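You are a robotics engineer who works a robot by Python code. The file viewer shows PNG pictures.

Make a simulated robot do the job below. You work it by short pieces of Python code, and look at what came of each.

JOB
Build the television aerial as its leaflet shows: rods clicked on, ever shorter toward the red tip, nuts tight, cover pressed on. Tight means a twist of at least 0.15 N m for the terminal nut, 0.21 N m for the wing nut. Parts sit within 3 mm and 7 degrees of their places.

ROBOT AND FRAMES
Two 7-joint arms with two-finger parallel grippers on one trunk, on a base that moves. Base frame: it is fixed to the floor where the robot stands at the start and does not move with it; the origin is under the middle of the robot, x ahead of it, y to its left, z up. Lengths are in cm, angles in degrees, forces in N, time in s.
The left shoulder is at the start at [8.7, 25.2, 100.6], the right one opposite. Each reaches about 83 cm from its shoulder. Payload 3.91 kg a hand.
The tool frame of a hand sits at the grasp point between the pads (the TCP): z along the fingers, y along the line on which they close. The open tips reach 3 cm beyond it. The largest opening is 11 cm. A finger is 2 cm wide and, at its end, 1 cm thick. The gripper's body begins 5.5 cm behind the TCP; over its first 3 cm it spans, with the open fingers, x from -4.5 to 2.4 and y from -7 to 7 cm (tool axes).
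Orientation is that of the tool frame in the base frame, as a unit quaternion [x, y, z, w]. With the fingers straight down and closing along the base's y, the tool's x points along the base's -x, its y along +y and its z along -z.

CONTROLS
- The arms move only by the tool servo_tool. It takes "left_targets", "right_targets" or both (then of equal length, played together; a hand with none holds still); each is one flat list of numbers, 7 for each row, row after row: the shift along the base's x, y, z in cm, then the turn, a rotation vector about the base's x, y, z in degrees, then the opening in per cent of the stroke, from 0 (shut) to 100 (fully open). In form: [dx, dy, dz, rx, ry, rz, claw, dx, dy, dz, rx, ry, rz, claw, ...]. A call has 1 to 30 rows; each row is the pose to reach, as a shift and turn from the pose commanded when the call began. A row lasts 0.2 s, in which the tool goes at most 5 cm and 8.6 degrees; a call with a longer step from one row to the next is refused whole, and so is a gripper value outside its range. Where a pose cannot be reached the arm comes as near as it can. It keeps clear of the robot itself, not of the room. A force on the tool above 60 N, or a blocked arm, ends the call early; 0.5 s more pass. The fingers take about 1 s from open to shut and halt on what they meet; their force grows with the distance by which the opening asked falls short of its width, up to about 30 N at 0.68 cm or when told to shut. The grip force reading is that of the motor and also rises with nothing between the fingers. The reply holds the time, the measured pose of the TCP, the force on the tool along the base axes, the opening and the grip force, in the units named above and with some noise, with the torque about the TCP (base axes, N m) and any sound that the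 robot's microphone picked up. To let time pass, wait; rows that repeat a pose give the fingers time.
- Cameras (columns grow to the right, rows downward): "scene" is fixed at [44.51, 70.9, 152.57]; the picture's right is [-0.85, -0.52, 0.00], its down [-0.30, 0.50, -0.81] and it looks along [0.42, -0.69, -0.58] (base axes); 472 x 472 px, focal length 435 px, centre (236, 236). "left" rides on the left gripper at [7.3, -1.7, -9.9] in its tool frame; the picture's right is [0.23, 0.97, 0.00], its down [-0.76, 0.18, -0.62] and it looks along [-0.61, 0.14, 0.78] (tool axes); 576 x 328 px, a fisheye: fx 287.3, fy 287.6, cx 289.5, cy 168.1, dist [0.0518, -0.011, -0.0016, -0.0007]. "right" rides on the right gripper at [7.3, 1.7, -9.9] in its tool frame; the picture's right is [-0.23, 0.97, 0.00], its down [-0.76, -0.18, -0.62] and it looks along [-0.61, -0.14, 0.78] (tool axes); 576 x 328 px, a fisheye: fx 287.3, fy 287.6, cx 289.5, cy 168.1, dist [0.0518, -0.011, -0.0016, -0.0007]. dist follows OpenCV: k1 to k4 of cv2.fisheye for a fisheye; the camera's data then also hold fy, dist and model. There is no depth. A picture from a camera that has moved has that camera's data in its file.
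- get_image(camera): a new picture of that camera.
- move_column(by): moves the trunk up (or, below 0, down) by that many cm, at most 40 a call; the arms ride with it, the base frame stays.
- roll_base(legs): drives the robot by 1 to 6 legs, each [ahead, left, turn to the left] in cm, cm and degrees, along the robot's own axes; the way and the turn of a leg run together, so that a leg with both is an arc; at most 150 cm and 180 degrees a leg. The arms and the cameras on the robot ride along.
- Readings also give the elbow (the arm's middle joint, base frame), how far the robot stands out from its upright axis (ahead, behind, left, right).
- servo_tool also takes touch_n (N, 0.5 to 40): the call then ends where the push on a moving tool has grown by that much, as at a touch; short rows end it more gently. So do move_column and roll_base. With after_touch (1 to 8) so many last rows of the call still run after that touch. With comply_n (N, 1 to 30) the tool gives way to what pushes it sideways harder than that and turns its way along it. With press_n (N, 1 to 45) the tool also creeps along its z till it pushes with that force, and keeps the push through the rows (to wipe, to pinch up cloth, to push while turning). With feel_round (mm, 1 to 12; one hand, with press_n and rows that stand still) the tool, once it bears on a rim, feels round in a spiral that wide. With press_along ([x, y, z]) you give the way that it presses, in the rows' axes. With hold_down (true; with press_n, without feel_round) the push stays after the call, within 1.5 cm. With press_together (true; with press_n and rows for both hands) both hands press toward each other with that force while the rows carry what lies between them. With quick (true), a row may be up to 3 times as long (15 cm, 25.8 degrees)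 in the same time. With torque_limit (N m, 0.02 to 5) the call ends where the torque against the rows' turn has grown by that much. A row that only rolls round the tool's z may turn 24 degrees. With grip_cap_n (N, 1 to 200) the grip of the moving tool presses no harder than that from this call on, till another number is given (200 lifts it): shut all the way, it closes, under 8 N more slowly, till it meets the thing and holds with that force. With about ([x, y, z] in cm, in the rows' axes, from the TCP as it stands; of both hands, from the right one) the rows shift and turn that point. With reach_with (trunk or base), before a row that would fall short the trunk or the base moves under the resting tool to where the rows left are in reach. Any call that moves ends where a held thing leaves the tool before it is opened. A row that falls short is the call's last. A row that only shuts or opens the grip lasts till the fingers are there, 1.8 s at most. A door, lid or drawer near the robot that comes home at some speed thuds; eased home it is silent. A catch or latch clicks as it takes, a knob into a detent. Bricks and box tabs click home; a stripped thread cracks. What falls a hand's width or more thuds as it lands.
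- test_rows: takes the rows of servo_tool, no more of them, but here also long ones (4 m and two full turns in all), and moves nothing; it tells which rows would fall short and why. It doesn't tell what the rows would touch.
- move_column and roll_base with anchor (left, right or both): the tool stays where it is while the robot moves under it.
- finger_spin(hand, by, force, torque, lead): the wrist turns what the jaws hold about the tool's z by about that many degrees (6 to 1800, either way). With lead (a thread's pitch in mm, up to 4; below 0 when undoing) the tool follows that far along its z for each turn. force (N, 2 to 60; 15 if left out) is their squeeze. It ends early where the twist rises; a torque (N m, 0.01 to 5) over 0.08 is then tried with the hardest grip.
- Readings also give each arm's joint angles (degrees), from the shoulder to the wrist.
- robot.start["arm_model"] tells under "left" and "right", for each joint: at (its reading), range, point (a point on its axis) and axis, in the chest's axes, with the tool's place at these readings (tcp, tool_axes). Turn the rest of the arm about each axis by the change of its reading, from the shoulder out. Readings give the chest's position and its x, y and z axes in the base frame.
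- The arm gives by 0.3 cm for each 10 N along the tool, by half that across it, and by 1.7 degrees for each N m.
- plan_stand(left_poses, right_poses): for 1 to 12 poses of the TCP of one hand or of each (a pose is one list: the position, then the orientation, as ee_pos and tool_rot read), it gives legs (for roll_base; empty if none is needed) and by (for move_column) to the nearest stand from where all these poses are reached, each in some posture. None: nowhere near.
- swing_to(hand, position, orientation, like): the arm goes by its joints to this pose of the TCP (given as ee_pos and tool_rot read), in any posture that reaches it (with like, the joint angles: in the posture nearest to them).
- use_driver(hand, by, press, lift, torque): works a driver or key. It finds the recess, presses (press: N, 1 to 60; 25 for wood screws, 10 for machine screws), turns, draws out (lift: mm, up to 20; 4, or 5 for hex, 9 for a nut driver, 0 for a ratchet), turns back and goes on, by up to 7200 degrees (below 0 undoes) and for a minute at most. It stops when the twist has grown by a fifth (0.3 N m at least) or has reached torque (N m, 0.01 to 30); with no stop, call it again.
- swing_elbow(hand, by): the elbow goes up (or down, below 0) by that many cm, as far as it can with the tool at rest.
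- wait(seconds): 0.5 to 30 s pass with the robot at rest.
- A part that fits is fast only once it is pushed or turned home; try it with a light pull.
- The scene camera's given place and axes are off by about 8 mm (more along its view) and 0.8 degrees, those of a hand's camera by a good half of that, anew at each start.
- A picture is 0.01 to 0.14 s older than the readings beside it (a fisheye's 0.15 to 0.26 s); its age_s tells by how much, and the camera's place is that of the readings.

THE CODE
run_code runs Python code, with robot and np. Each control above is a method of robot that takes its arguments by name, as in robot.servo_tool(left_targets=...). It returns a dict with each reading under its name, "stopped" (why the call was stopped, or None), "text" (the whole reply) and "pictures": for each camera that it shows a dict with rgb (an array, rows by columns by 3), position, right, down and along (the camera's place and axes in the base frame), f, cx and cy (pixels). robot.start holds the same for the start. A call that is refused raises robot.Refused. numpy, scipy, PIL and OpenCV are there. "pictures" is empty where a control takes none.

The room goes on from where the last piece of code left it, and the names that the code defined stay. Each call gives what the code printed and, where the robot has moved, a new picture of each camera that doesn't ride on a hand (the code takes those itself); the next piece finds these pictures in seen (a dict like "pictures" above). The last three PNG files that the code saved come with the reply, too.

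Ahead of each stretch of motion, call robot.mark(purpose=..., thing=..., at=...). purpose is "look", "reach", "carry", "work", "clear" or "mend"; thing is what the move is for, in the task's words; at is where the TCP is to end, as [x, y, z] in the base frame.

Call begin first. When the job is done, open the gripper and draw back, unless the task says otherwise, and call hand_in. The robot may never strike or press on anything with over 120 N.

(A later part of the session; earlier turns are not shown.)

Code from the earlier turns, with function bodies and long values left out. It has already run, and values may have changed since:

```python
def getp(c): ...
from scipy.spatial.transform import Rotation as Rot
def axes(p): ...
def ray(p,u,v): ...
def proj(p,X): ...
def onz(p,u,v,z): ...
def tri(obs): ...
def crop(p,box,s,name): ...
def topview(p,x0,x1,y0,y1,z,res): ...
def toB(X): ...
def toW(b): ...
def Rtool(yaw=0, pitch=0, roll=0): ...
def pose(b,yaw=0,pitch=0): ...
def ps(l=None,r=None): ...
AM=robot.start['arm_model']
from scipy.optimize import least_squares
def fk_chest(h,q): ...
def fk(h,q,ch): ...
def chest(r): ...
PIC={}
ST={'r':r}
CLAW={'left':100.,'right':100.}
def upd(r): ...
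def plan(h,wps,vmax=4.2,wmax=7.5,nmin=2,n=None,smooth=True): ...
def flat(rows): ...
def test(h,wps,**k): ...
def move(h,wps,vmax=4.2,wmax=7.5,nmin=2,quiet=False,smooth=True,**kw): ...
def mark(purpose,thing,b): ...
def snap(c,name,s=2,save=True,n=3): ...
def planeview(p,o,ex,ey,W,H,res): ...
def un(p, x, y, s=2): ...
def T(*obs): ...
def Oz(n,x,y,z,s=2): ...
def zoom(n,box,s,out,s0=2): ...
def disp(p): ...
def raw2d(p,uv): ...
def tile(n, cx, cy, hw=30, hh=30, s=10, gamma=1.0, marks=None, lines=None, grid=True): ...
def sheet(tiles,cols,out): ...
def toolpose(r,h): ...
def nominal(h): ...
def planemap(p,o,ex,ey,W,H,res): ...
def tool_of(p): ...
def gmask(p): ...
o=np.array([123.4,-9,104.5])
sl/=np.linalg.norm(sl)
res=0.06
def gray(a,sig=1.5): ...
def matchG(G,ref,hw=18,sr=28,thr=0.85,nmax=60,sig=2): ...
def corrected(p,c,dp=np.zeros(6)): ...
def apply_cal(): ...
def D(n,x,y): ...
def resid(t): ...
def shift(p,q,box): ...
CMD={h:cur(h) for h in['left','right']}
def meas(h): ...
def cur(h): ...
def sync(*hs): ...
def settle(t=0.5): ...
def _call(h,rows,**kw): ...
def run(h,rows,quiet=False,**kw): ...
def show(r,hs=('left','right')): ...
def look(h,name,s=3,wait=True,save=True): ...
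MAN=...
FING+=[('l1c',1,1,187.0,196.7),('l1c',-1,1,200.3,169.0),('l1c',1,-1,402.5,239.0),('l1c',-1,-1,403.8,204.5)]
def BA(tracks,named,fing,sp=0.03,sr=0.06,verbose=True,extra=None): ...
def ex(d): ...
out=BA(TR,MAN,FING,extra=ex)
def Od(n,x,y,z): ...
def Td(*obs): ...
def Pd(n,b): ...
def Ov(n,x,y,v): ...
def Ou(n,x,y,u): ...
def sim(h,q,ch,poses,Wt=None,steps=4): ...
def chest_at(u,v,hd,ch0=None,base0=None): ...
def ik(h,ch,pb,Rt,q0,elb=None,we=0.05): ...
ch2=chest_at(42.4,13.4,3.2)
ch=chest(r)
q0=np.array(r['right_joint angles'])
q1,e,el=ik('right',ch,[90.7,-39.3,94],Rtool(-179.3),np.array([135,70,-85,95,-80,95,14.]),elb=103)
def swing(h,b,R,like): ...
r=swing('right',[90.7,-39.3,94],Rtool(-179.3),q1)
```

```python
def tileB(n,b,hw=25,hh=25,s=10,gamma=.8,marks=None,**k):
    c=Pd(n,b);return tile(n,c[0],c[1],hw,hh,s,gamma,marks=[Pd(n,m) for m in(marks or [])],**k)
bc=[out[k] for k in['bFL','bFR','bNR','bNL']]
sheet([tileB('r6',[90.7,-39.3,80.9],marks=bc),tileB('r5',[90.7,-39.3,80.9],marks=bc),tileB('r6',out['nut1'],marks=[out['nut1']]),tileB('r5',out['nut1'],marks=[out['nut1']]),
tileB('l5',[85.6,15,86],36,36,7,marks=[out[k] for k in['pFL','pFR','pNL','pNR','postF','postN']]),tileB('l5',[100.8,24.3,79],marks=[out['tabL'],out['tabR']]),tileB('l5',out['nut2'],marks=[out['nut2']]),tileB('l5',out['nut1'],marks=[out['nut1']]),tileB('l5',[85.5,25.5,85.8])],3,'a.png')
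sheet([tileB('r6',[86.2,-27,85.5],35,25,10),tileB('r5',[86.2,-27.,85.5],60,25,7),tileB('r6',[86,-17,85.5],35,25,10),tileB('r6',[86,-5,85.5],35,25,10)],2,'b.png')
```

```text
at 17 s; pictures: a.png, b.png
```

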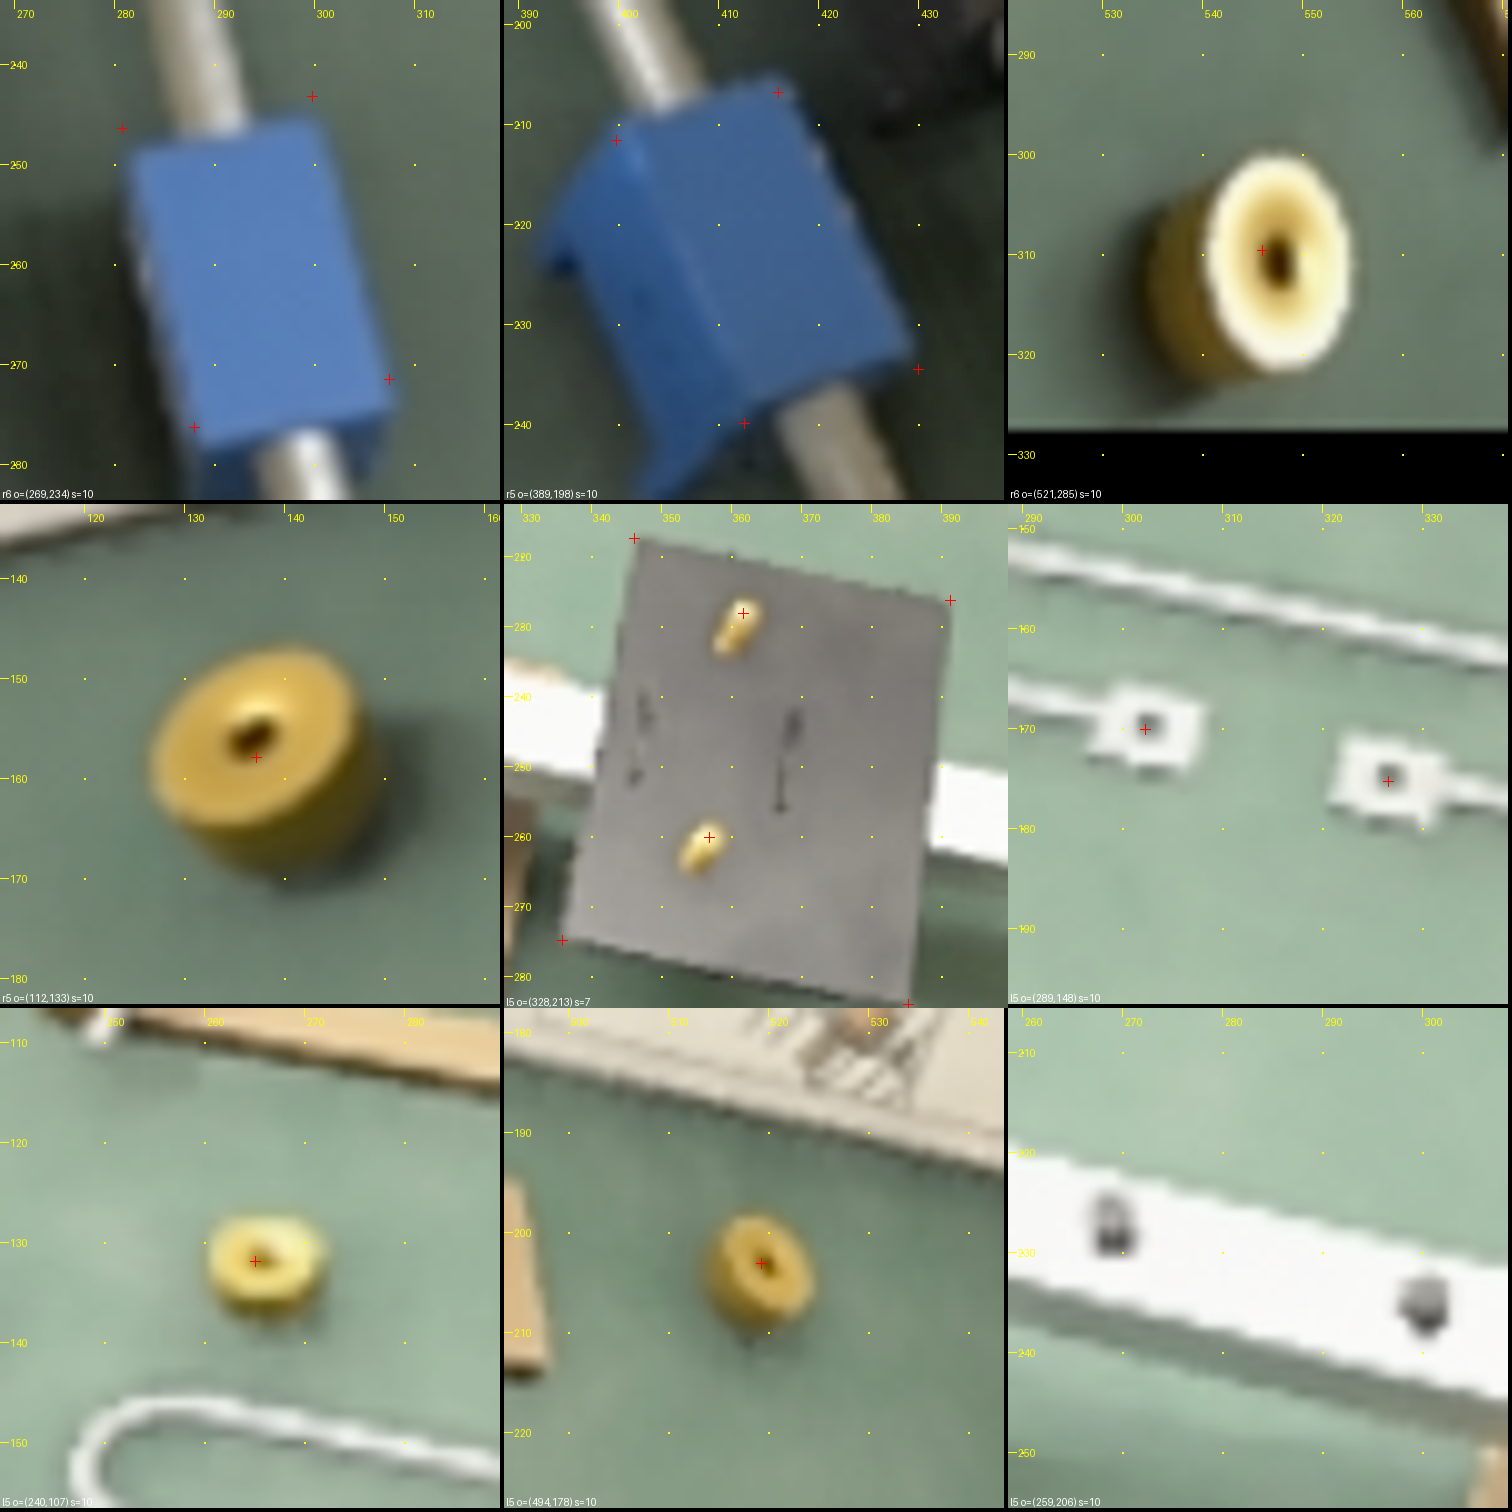

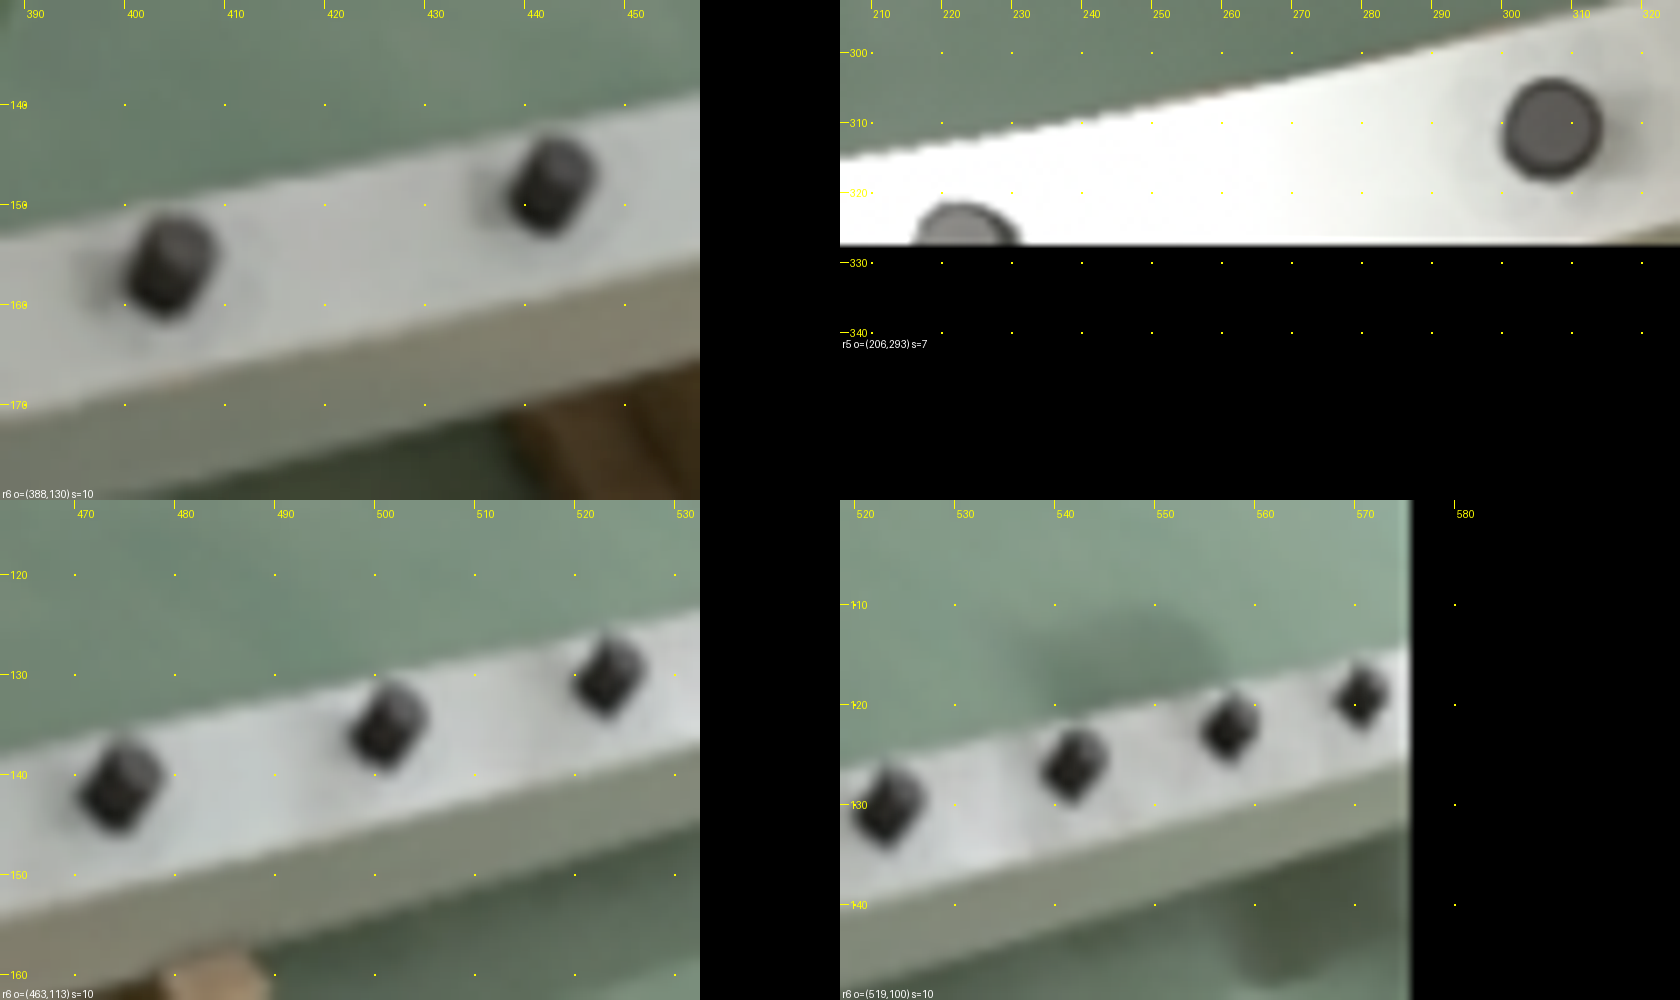

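```python
for k,a,b in[('bNR',(281.6,248.5),(429.5,232.3)),('bNL',(300.3,245.3),(412.8,238.3)),('bFL',(308.3,274.3),(400.3,210)),('bFR',(288.3,278.5),(416,204.7)),('nut1',(547.6,310.7),(136.7,156.0))]:
    MAN[k]+=[D('r6',*a),D('r5',*b)]
for k,a in dict(nut1=(519.8,203.2),pFL=(346.3,217.3),pFR=(391.5,226.3),pNL=(335.5,274.7),pNR=(385.3,283.7),postF=(361.9,228.0),postN=(356.8,260.0),tabL=(302.6,169.7),tabR=(326.7,174.8),nut2=(265.6,131.8)).items(): MAN[k].append(D('l5',*a))
MAN['peg12']=[D('r6',405.6,153.8),D('r5',307.0,310.6)]
G={n_:planemap(PIC[n_],o,[0,-1,0],sl,50,33,res) for n_ in ['r1','r4c','l1c','r5','l5']}
TR=matchG(G,'r1',sig=3,hw=15,nmax=30,sr=14)
print(len(TR))
out=BA(TR,MAN,FING,extra=ex)
for k,v in out.items(): print(k,v)
zp=out['peg12'][2]
for q in[(405.6,153.8),(443.7,145.8),(475.8,139.0),(502.5,133.2),(524.5,128.3),(543.0,124.5),(558.3,121),(571.3,118)]: print(Od('r6',*q,zp))
print('rear',Od('l5',269,226.3,zp),Od('l5',300.5,234,zp))
print('wall',Oz('r6',622,305,0,3),Oz('r6',624,380,0,3),'edge',Oz('r6',325,700,78.7,3),Oz('r6',312,900,78.7,3))
```

```text
22
left [ 0.38 -0.07  0.36  0.61 -0.32 -0.47] sd [0.04 0.1  0.14 0.16 0.12 0.09]
right [ 0.64 -0.24  0.55 -0.52 -0.31  0.1 ] sd [0.03 0.1  0.13 0.18 0.11 0.09]
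finger [-0.03  0.09 -0.08] [0.01 0.02 0.15] median res 0.05100819049424388 n>3s 0 / 220 
fing res [ 0.22 -0.16 -0.16 -0.66  0.33 -0.05 -0.41  0.97 -0.23  0.35  0.09 -0.31  0.22 -0.11 -0.31  0.64 -0.46  0.01  0.66 -0.68]
l1c [ 0.01 -0.    0.   -0.01 -0.02 -0.02]
l5 [-0.   -0.   -0.    0.01  0.01  0.03]
r1 [-0.05 -0.01  0.    0.05  0.02 -0.05]
r4c [ 0.04 -0.01  0.02 -0.01 -0.06  0.02]
r5 [-0.02  0.01 -0.03  0.02  0.07 -0.01]
r6 [-0.01 -0.    0.01  0.01  0.01 -0.01]
bFL [ 92.08 -38.54  80.97]
bFR [ 92.11 -40.12  80.96]
bNR [ 89.54 -40.13  80.97]
bNL [ 89.57 -38.55  80.95]
cFL [104.69 -26.92  81.17]
cFR [105.07 -34.89  81.17]
cNL [101.06 -27.12  81.17]
cbNL [101.11 -27.18  78.63]
cbNR [101.39 -35.14  78.87]
nut1 [103.42 -16.84  79.89]
pFL [89.71 17.96 85.85]
pFR [89.82 11.66 85.86]
pNL [81.6  17.84 85.84]
pNR [81.76 11.62 85.84]
postF [87.92 15.85 87.19]
postN [83.54 15.82 87.19]
tabL [100.98  26.53  78.97]
tabR [101.02  22.12  78.97]
nut2 [107.41  35.58  79.89]
peg12 [ 86.06 -28.98  86.08]
[ 86.08 -29.    86.08]
[ 86.04 -24.91  86.08]
[ 86.   -20.81  86.08]
[ 85.97 -16.71  86.08]
[ 85.94 -12.63  86.08]
[85.95 -8.59 86.08]
[85.92 -4.57 86.08]
[85.9  -0.54 86.08]
rear [85.66 27.49 86.08] [85.7  23.28 86.08]
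wall [-31.62 -59.     0.  ] [-11.2  -59.18   0.  ] edge [ 84.3  -57.18  78.7 ] [ 91.22 -57.19  78.7 ]
at 17 s; pictures: none, as the robot has not moved
```

```python
sync('right')
ZT=80.96;ZG=ZT-1.05+2.92
def grip(h,w=0,**kw):
    r=run(h,[[0,0,0,0,0,0,w/11*100]],quiet=True,**kw);return r
mark('reach','blue rod',[90.82,-39.34,ZG])
r=move('right',[([90.82,-39.34,86],Rtool(-180),2.5),([90.82,-39.34,ZG],None,None)],vmax=3.0,touch_n=None) if False else move('right',[([90.82,-39.34,86],Rtool(-180),2.5),([90.82,-39.34,ZG],None,None)],vmax=2.5)
r=grip('right');show(r,('right',))
look('right','r7');show(ST['r'],('right',))
```

```text
>> ["right joints allow a turn about the tool's z of: [150.0, -180.0]"]
t 19.2 stopped None base [44.02, 5.8, -7.1] out [55.7, 32.0, 41.5, 63.7]
right B [ 90.97 -39.52  82.76] z [0.001, 0.006, -1.0] y [0.0, -1.0, -0.006] F [-0.72  0.08 -0.2 ] M [-0.01  0.01 -0.02] w 2.55 g 0.1 q [122.7, 84.2, -85.1, 94.9, -89.8, 92.1, 13.6] elb [ 60.39 -43.79 100.66]
>> ["right joints allow a turn about the tool's z of: [150.0, -180.0]"]
t 19.8 stopped None base [44.02, 5.8, -7.1] out [55.7, 32.0, 41.5, 63.7]
right B [ 90.96 -39.51  82.78] z [0.001, 0.006, -1.0] y [0.0, -1.0, -0.006] F [-0.3   0.56  1.1 ] M [-0.02  0.03  0.01] w 1.5 g 30.2 q [122.7, 84.2, -85.0, 95.0, -89.8, 92.1, 13.6] elb [ 60.39 -43.79 100.66]
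t 20.3 stopped None base [44.02, 5.8, -7.1] out [55.7, 32.0, 41.5, 63.7]
right B [ 90.96 -39.51  82.78] z [0.001, 0.006, -1.0] y [0.0, -1.0, -0.006] F [ 0.3   0.05 -0.5 ] M [0.01 0.   0.01] w 1.5 g 30.1 q [122.7, 84.2, -85.0, 95.0, -89.8, 92.1, 13.6] elb [ 60.39 -43.79 100.66]
at 20 s; pictures: scene, r7.png
```

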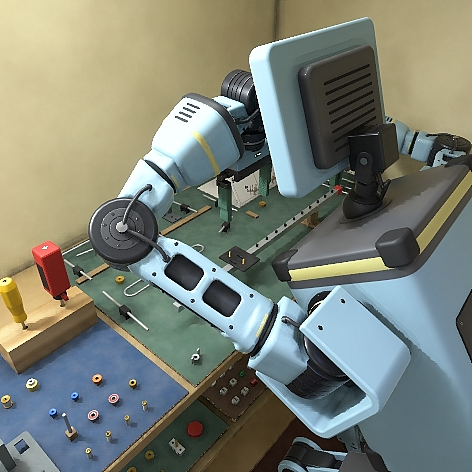

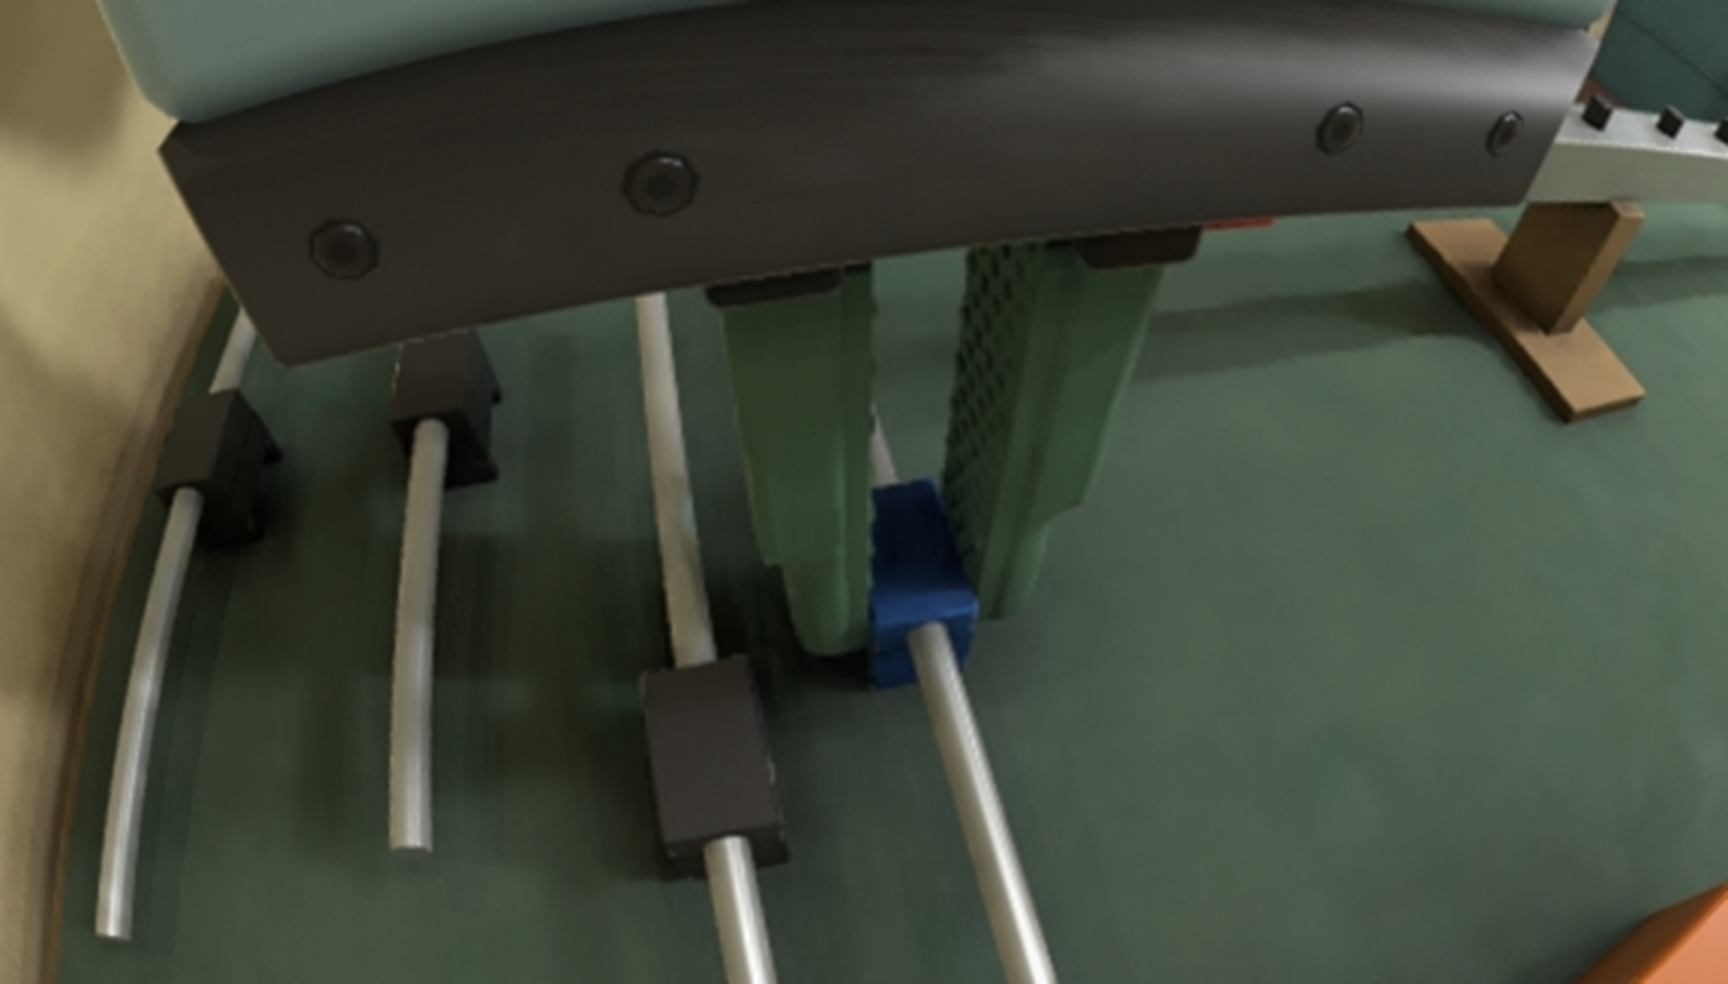

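```python
def move2(wl,wr,vmax=4.2,wmax=7.5,nl=None,nr=None,dl=0,dr=0,**kw):
    L=plan('left',wl,vmax,wmax,n=nl);R=plan('right',wr,vmax,wmax,n=nr)
    if dl: L=np.vstack([np.tile([0,0,0,0,0,0,CLAW['left']],(dl,1)),L])
    if dr: R=np.vstack([np.tile([0,0,0,0,0,0,CLAW['right']],(dr,1)),R])
    N=max(len(L),len(R));L=np.vstack([L]+[L[-1]]*(N-len(L)));R=np.vstack([R]+[R[-1]]*(N-len(R)))
    def reb(rows,b):
        rows=rows.copy();rows[:,:3]-=b[:3];rows[:,3:6]=np.degrees((Rot.from_rotvec(np.radians(rows[:,3:6]))*Rot.from_rotvec(np.radians(b[3:6])).inv()).as_rotvec());return rows
    while len(L):
        k=len(L) if len(L)<=30 else 24
        r=upd(robot.servo_tool(left_targets=flat(L[:k]),right_targets=flat(R[:k]),**kw))
        for h,b in(('left',L[k-1]),('right',R[k-1])):
            CLAW[h]=b[6]
            if r['stopped']: sync(h)
            else: CMD[h]=(CMD[h][0]+toB(b[:3]),Rot.from_rotvec(np.radians(b[3:6]))*CMD[h][1])
        extra=[l for l in r['text'].split('\n') if not any(l.startswith(x) for x in ['time_s','left_','right_','trunk travel','robot x','stands out','chest '])]
        if extra: print('>>',extra)
        if r['stopped'] or k==len(L): break
        L,R=reb(L[k:],L[k-1]),reb(R[k:],R[k-1])
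    show(r);return r
sync('right','left')
wr=[([90.9,-39.5,88],None,None),([90,-35,94],None,None),([86.5,14,94.5],None,None),([85.84,23.28,91.5],Rtool(-179.6),None)]
wl=[([86,50,110],Rtool(10),None)]
test('right',wr);test('left',wl)
for o_ in sim('right',ST['r']['right_joint angles'],chest(ST['r']),[(w[0],Rtool(-180)) for w in wr]): print(*o_)
for o_ in sim('left',ST['r']['left_joint angles'],chest(ST['r']),[(w[0],w[1]) for w in wl]): print(*o_)
```

```text
21 every row is in reach
9 every row is in reach
[127.57  83.15 -81.41  93.92 -89.   100.7   13.83] [ 60.88 -43.8  101.25] 0.0 [-43.9 -43.8]
[133.18  80.34 -77.33  99.13 -85.27 109.86  22.7 ] [ 62.26 -43.36 102.34] 0.0 [-43.8 -43.4]
[137.35  16.16 -80.86 103.01 -75.83  99.33  91.88] [ 84.58 -16.28 107.8 ] 0.0 [-43.3 -16.3]
[135.73   0.86 -84.08  90.56 -79.56  95.88  93.71] [ 84.87  -7.35 106.82] 0.0 [-14.8  -7.4]
[ 169.79   56.57  -99.16   95.68  -61.74  114.96 -129.45] [ 63.57  65.7  114.75] 0.0 [51.1 65.7]
at 20 s; pictures: scene
```

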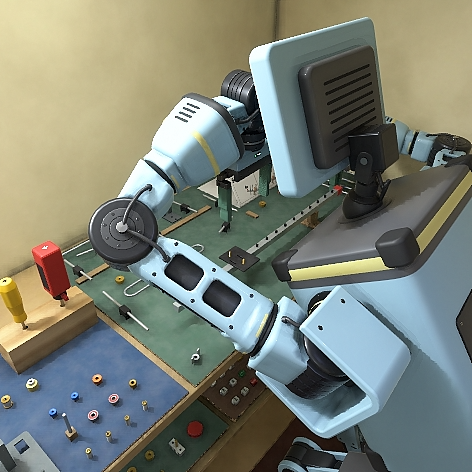

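```python
wl=[([88,48,107],Rtool(10),None)]
mark('carry','blue rod',[85.84,23.28,88.9])
r=move2(wl,wr)
look('right','r8');show(ST['r'])
look('left','l8',2,wait=False)
```

```text
>> ["left joints allow a turn about the tool's z of: [40.0, -300.0]", "right joints allow a turn about the tool's z of: [80.0, -260.0]"]
t 25.0 stopped None base [44.02, 5.8, -7.1] out [53.8, 32.0, 57.8, 30.8]
left B [ 87.98  48.13 106.93] z [0.004, 0.001, -1.0] y [-0.172, 0.985, 0.0] F [ 0.41 -0.03  0.3 ] M [-0.01  0.01 -0.01] w 11.0 g 0.0 q [156.9, 55.4, -87.4, 97.4, -67.1, 115.1, -125.4] elb [ 66.48  65.53 111.75]
right B [85.8  23.5  91.58] z [-0.002, -0.004, -1.0] y [0.006, -1.0, 0.004] F [-0.23  0.16 -0.5 ] M [ 0.02 -0.03 -0.02] w 1.5 g 30.3 q [137.6, 0.6, -86.1, 90.2, -77.7, 94.1, 93.0] elb [ 84.51  -7.24 107.65]
t 25.5 stopped None base [44.02, 5.8, -7.1] out [53.8, 32.0, 57.8, 30.9]
left B [ 87.99  48.13 106.92] z [0.004, 0.001, -1.0] y [-0.172, 0.985, 0.0] F [ 0.16  0.23 -0.4 ] M [-0.02  0.01 -0.01] w 11.0 g 0.1 q [156.8, 55.4, -87.4, 97.4, -67.1, 115.1, -125.4] elb [ 66.48  65.53 111.75]
right B [85.81 23.48 91.58] z [-0.002, -0.004, -1.0] y [0.008, -1.0, 0.004] F [-0.96  0.24 -0.2 ] M [-0.01 -0.   -0.02] w 1.5 g 29.8 q [137.6, 0.6, -86.1, 90.3, -77.7, 94.1, 93.0] elb [ 84.61  -6.99 107.81]
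at 25 s; pictures: scene, r8.png, l8.png
```

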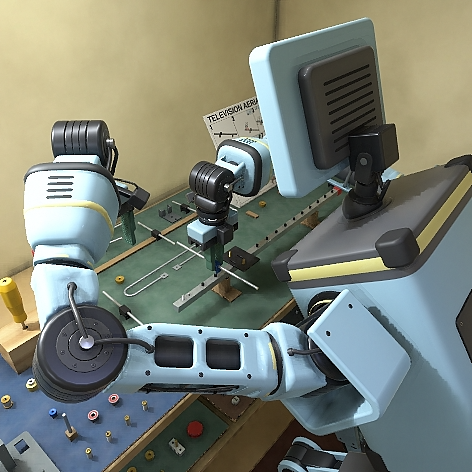

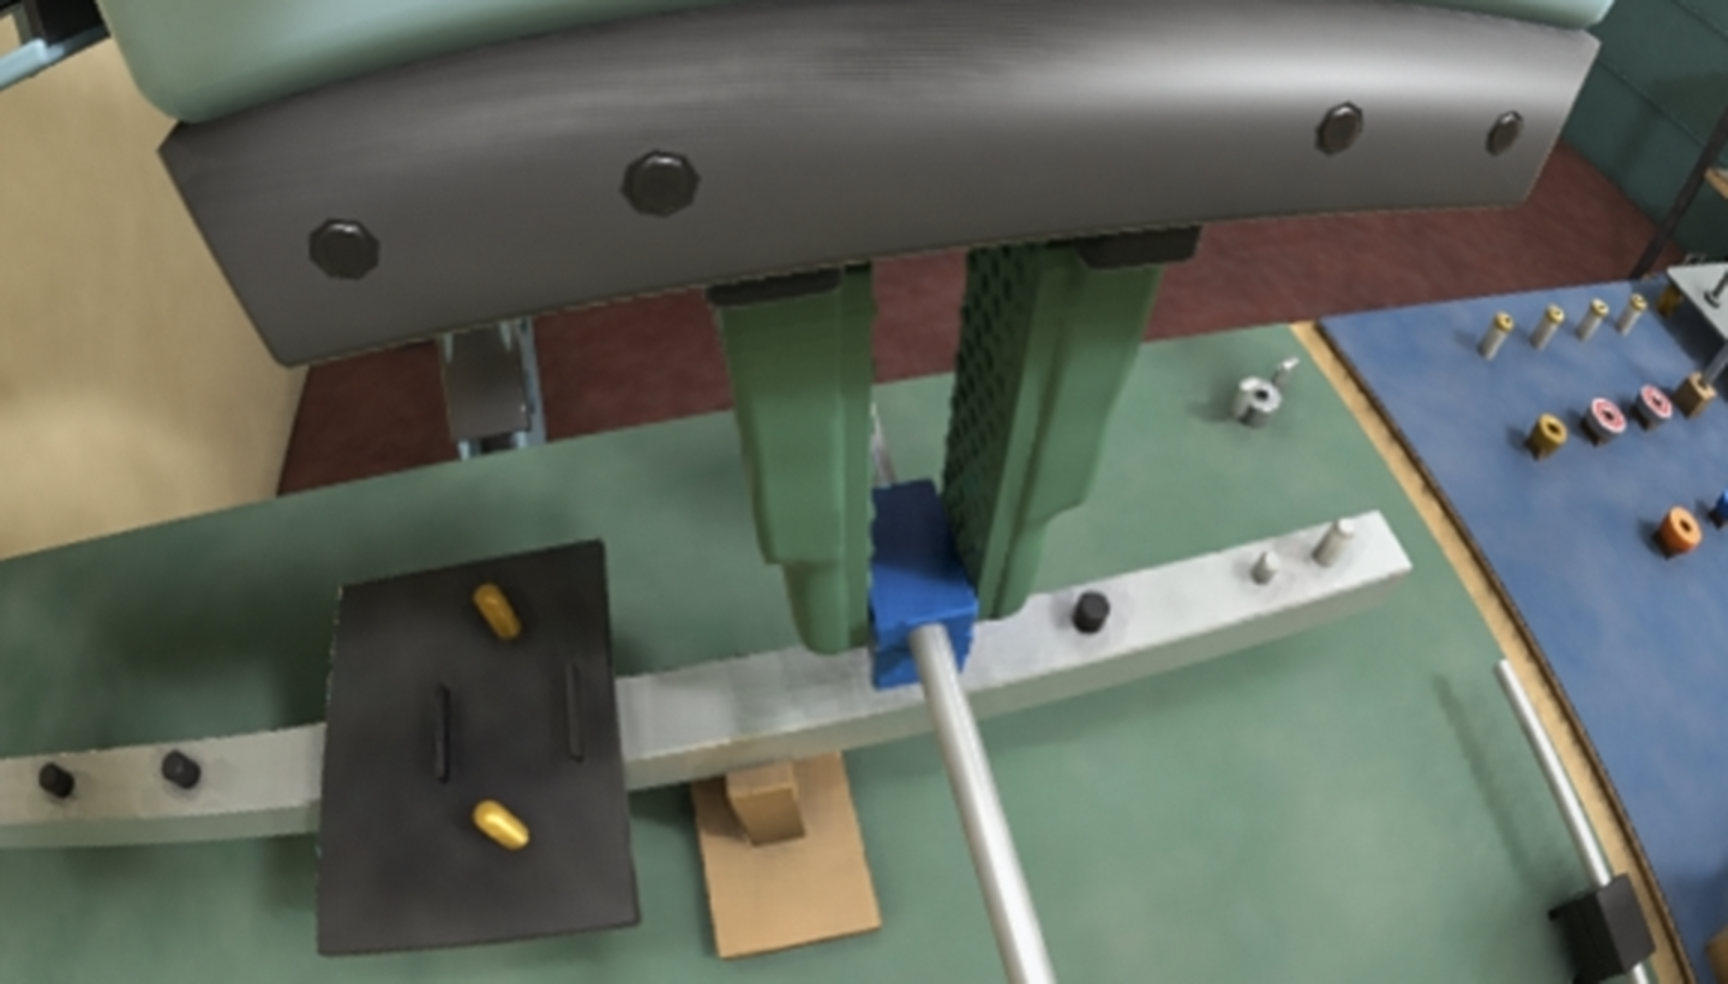

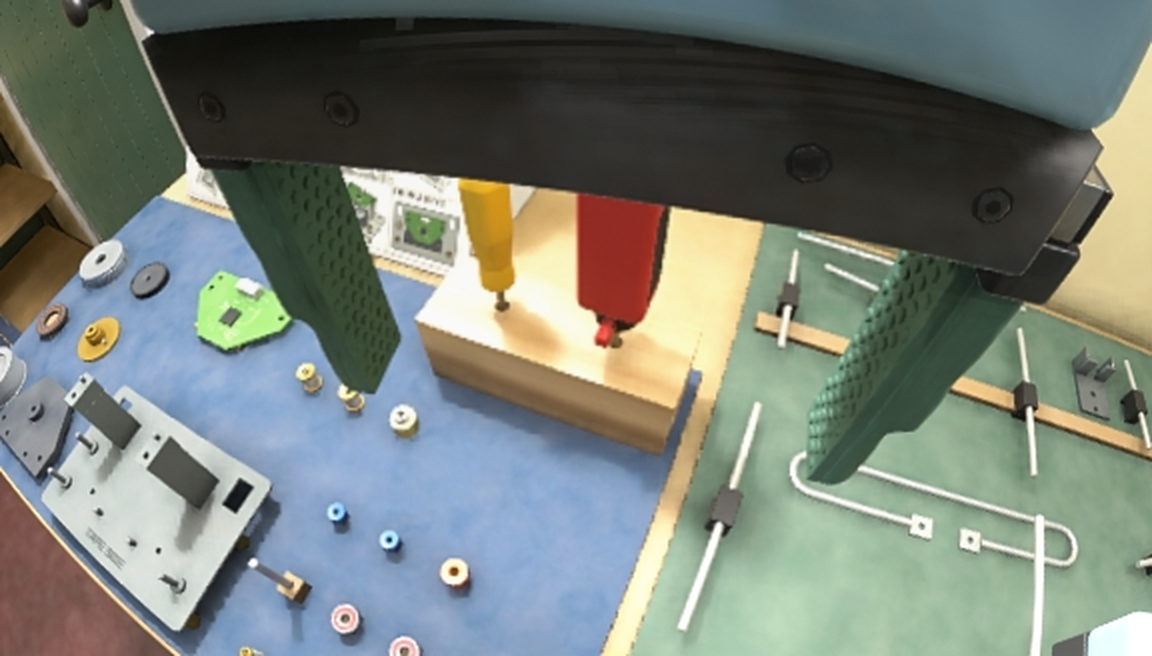

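```python
sheet([tile('r8',364,204,20,20,12),tile('r8',433,182,45,25,7),tile('r8',165,204,20,20,12),tile('r8',166,274,20,20,12),tile('r8',40,258,35,20,9),tile('r8',308,195,30,42,7,gamma=.6)],3,'a.png')
sheet([tileB('r8',out[k],12,12,16,marks=[out[k]]) for k in['pFL','pFR','pNL','pNR']]+[tileB('l5',[85.7,v,86],8,8,24,marks=[[85.7,v,86.08]]) for v in[27.49,23.28]]+[tileB('l5',[85.82,7.83,86],8,8,24,marks=[[85.82,7.83,86.08]]),tileB('l5',[85.85,3.74,86],8,8,24,marks=[[85.85,3.74,86.08]])]+[tileB('l1c',[85.7,v,86],8,8,24,marks=[[85.7,v,86.08]]) for v in[27.49,23.28]]+[tileB('l1c',[85.82,7.83,86],8,8,24,marks=[[85.82,7.83,86.08]]),tileB('l1c',[85.85,3.74,86],8,8,24,marks=[[85.85,3.74,86.08]])],4,'b.png')
```

```text
at 25 s; pictures: a.png, b.png
```

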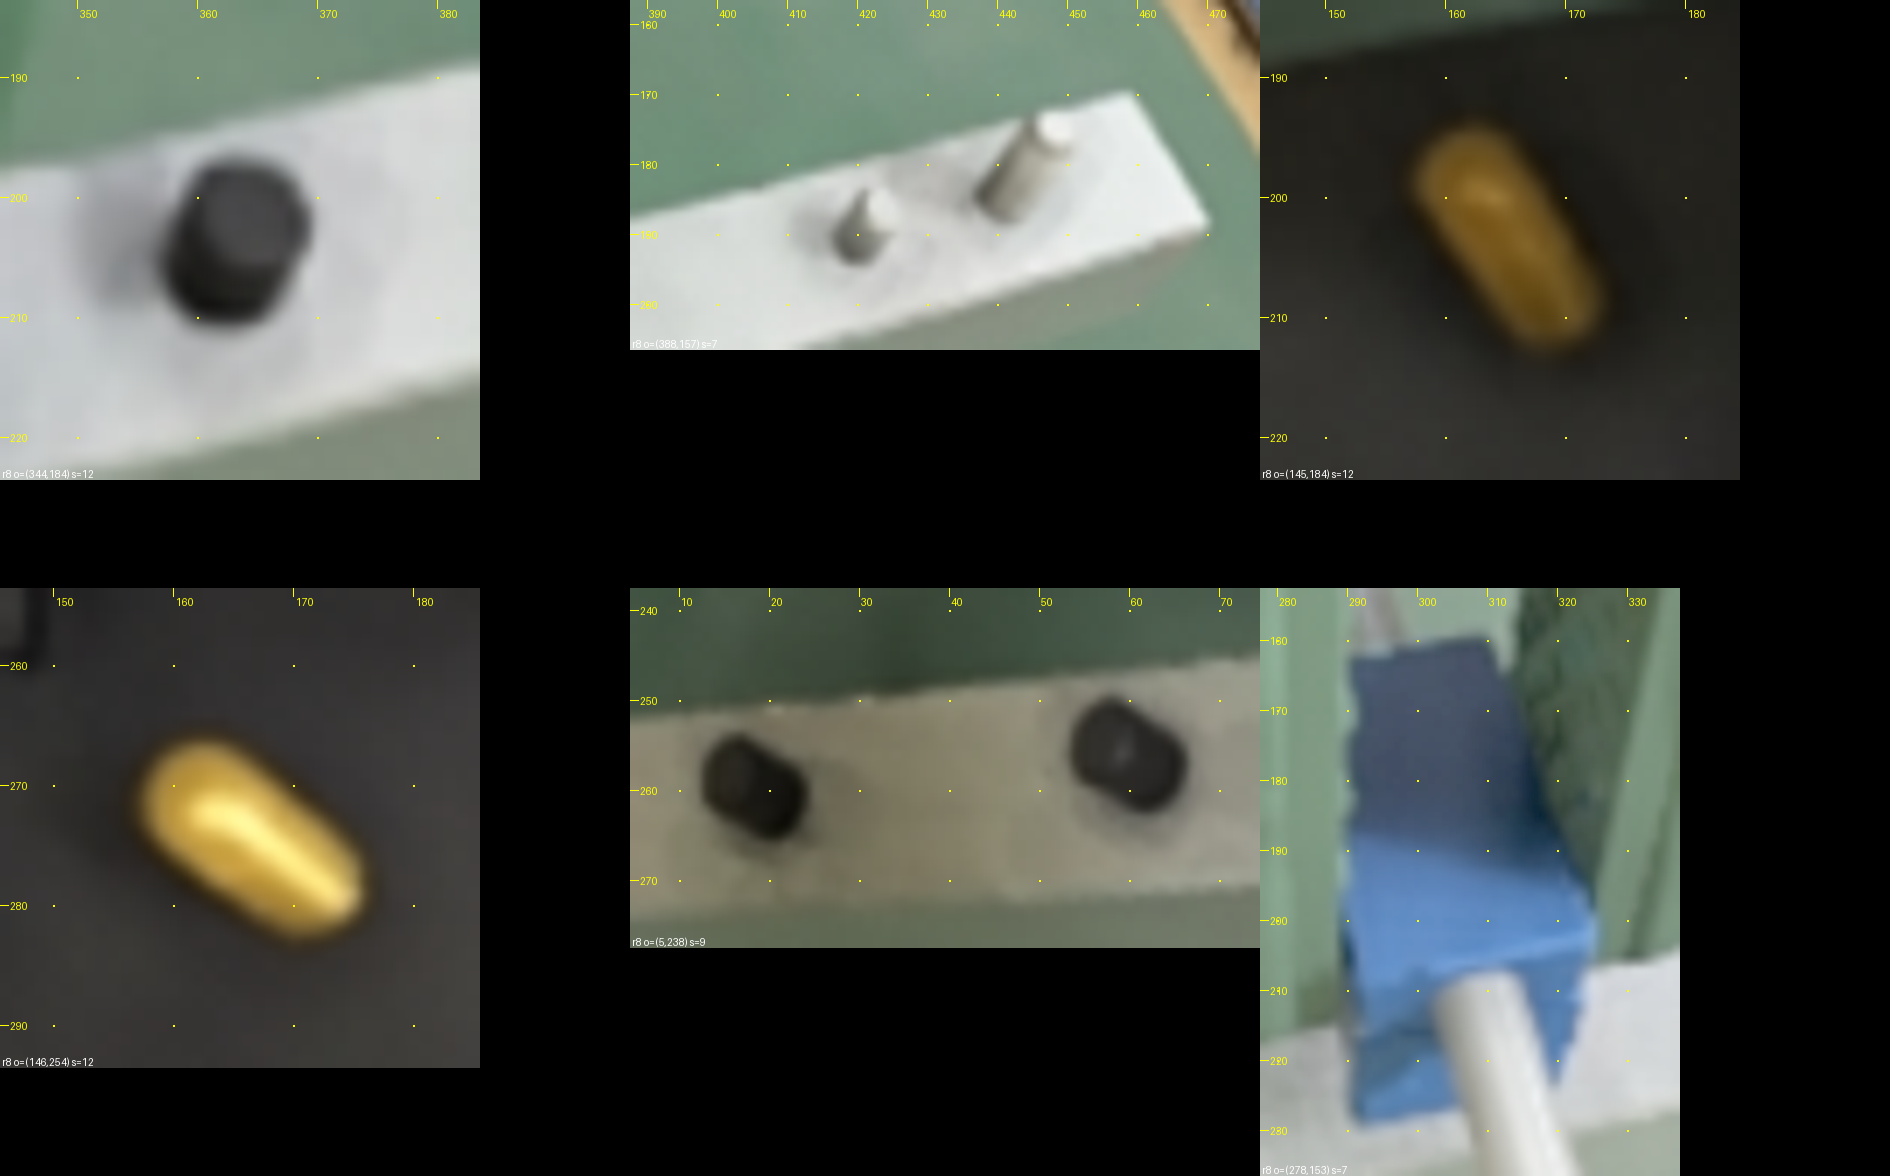

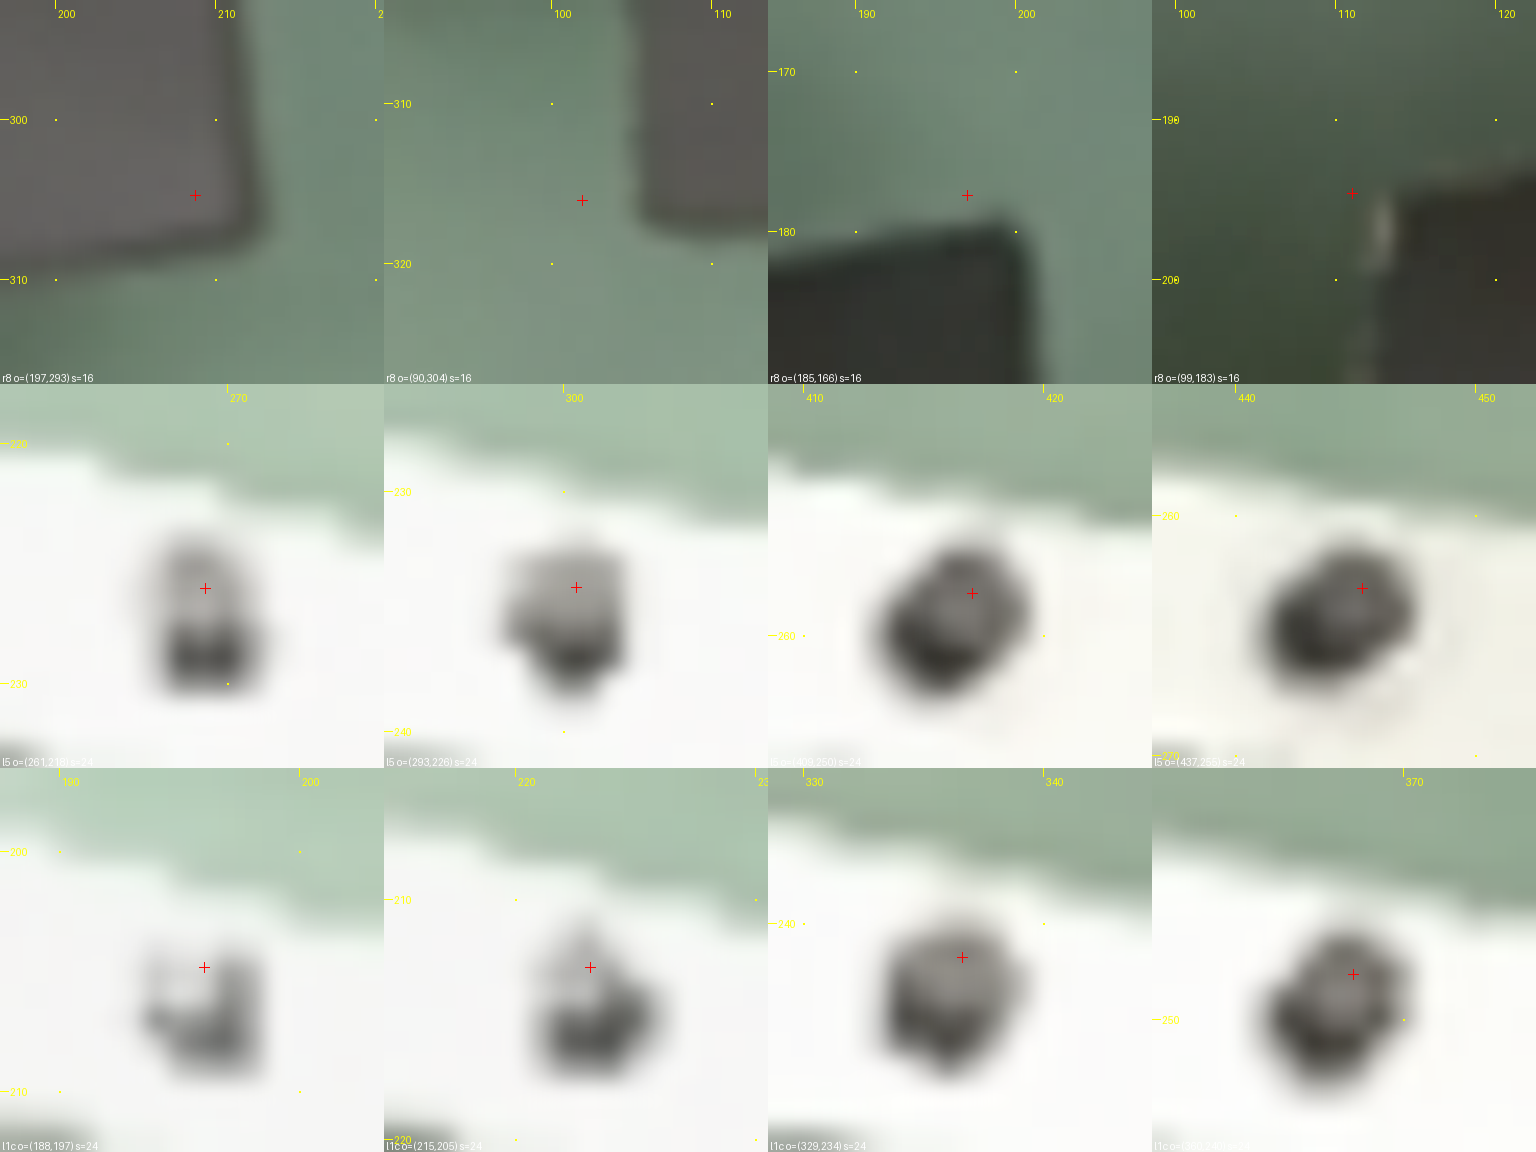

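```python
for k,a in dict(pFL=(212.8,308.3),pFR=(105.4,318.6),pNL=(200.6,178.8),pNR=(113.3,194.7),postN=(162,198.6),postF=(162,270.8)).items(): MAN[k].append(D('r8',*a))
MAN['peg1']=[D('r8',364.7,201.3),D('l5',269,226.0),D('l1c',195.6,205.2)]
MAN['peg2']=[D('l5',300.4,234.2),D('l1c',223,213.2)]
MAN['peg3']=[D('r8',57.6,255.0),D('l5',416.8,258.6),D('l1c',336.4,241.9)]
MAN['peg4']=[D('r8',16.0,258.5),D('l5',445,263.2),D('l1c',367.6,258.4)]
def ex2(d): return np.r_[ex(d),np.array([d['peg1'][2]-d['peg2'][2],d['peg1'][2]-d['peg3'][2],d['peg1'][2]-d['peg4'][2],d['peg1'][2]-d['peg12'][2]])/0.03]
out=BA(TR,MAN,FING,extra=ex2,sp=0.04,sr=0.08)
for k,v in out.items(): print(k,v)
zp=out['peg1'][2]
print('r8 only',[Od('r8',*q,zp) for q in[(364.7,201.3),(57.6,255.0),(16.0,258.5)]])
def intool(n,b):
    e,R=tool_of(PIC[n]);return R.T@(toW(b)-e)
def Otz(n,x,y,zt):
    e,R=tool_of(PIC[n]);o_,d=ray(PIC[n],*raw2d(PIC[n],[x,y]));o_=R.T@(o_-e);d=R.T@d;return o_+d*(zt-o_[2])/d[2]
def Oty(n,x,y,yt):
    e,R=tool_of(PIC[n]);o_,d=ray(PIC[n],*raw2d(PIC[n],[x,y]));o_=R.T@(o_-e);d=R.T@d;return o_+d*(yt-o_[1])/d[1]
print('clip expected',intool('r7',np.mean([out[k] for k in['bFL','bFR','bNR','bNL']],0)))
for zt in(1.8,1.9,2.0): print([Otz('r8',*q,zt) for q in[(310.3,159.2),(325.6,200.8),(292,209)]])
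print('tool',toB(tool_of(PIC['r8'])[0]))
```

```text
left [ 0.37 -0.09  0.34  0.7  -0.37 -0.52] sd [0.04 0.1  0.13 0.15 0.12 0.08]
right [ 0.66 -0.25  0.56 -0.53 -0.27  0.04] sd [0.03 0.1  0.13 0.16 0.1  0.08]
finger [-0.03  0.09 -0.08] [0.01 0.02 0.15] median res 0.06620836343597603 n>3s 1 / 254 
fing res [ 0.15 -0.27 -0.17 -0.7   0.21  0.13 -0.46  1.18 -0.33  0.35 -0.09 -0.2   0.02 -0.29 -0.51  0.45 -0.59  0.06  0.56 -0.62]
l1c [ 0.01  0.02  0.01  0.01 -0.03 -0.02]
l5 [ 0.01  0.02  0.01  0.04 -0.01  0.06]
r1 [-0.05  0.    0.    0.06 -0.02 -0.04]
r4c [ 0.04 -0.01  0.01 -0.02 -0.05  0.02]
r5 [-0.02  0.02 -0.04  0.03  0.07  0.01]
r6 [-0.   -0.01  0.01  0.   -0.   -0.02]
r8 [-0.02 -0.05 -0.01 -0.06  0.02  0.01]
bFL [ 92.09 -38.54  80.92]
bFR [ 92.12 -40.12  80.91]
bNR [ 89.55 -40.13  80.93]
bNL [ 89.57 -38.55  80.9 ]
cFL [104.77 -26.9   81.09]
cFR [105.14 -34.9   81.09]
cNL [101.13 -27.1   81.1 ]
cbNL [101.15 -27.17  78.57]
cbNR [101.46 -35.14  78.76]
nut1 [103.5  -16.8   79.82]
pFL [89.87 18.05 85.76]
pFR [89.92 11.75 85.76]
pNL [81.66 17.97 85.77]
pNR [81.78 11.7  85.79]
postF [87.96 15.92 87.17]
postN [83.6  15.91 87.15]
tabL [101.12  26.67  78.9 ]
tabR [101.15  22.24  78.9 ]
nut2 [107.59  35.76  79.82]
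peg12 [ 86.07 -28.96  86.04]
peg1 [85.7  27.63 86.04]
peg2 [85.73 23.39 86.04]
peg3 [85.84  7.92 86.03]
peg4 [85.88  3.84 86.04]
r8 only [array([85.69, 27.71, 86.04]), array([85.88,  8.02, 86.04]), array([85.9 ,  3.93, 86.04])]
clip expected [-0.08 -0.15  1.92]
[array([-1.17, -0.76,  1.8 ]), array([ 1.24, -0.79,  1.8 ]), array([1.29, 0.77, 1.8 ])]
[array([-1.25, -0.79,  1.9 ]), array([ 1.19, -0.82,  1.9 ]), array([1.24, 0.75, 1.9 ])]
[array([-1.32, -0.82,  2.  ]), array([ 1.14, -0.84,  2.  ]), array([1.19, 0.74, 2.  ])]
tool [85.79 23.61 91.53]
at 25 s; pictures: none, as the robot has not moved
```

```python
for n_ in['r4c','r5','r6','r7','r8','l1c','l5','l8']:
    p=PIC[n_];h=p['cam'];e,R=toolpose(p['r'],h);e2,R2=tool_of(p);print(n_,R.T@(p['raw']['position']-e),np.degrees(Rot.from_matrix(R.T@R2).as_rotvec()))
look('right','r8b',save=False);show(ST['r'],('right',));print(toB(tool_of(PIC['r8b'])[0]),shift(PIC['r8'],PIC['r8b'],(100,170,220,320)),shift(PIC['r8'],PIC['r8b'],(350,160,480,230)))
```

```text
r4c [ 7.4   1.69 -9.86] [-0.08 -0.08 -0.1 ]
r5 [ 7.27  1.82 -9.96] [-0.07 -0.01 -0.03]
r6 [ 7.36  1.75 -9.91] [ 0.05 -0.09  0.09]
r7 [ 7.27  1.71 -9.96] [-0.09 -0.12  0.11]
r8 [ 7.29  1.6  -9.87] [ 0.06 -0.05 -0.05]
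l1c [ 7.29 -1.76 -9.96] [-0.01  0.03 -0.01]
l5 [ 7.28 -1.68 -9.93] [ 0.01 -0.05  0.18]
l8 [ 7.32 -1.61 -9.9 ] [ 0.06 -0.07 -0.13]
t 26.0 stopped None base [44.02, 5.8, -7.1] out [53.8, 32.0, 57.8, 30.8]
right B [85.81 23.48 91.58] z [-0.002, -0.004, -1.0] y [0.008, -1.0, 0.004] F [ 0.27 -0.97 -0.7 ] M [ 0.02 -0.01  0.02] w 1.5 g 29.5 q [137.6, 0.6, -86.1, 90.3, -77.7, 94.1, 93.0] elb [ 84.61  -6.99 107.81]
[85.79 23.61 91.53] (array([ 0.21, -0.08], dtype=float32), 0.995364221560097) (array([ 0.26, -0.15], dtype=float32), 0.9941422554183984)
at 26 s; pictures: scene
```

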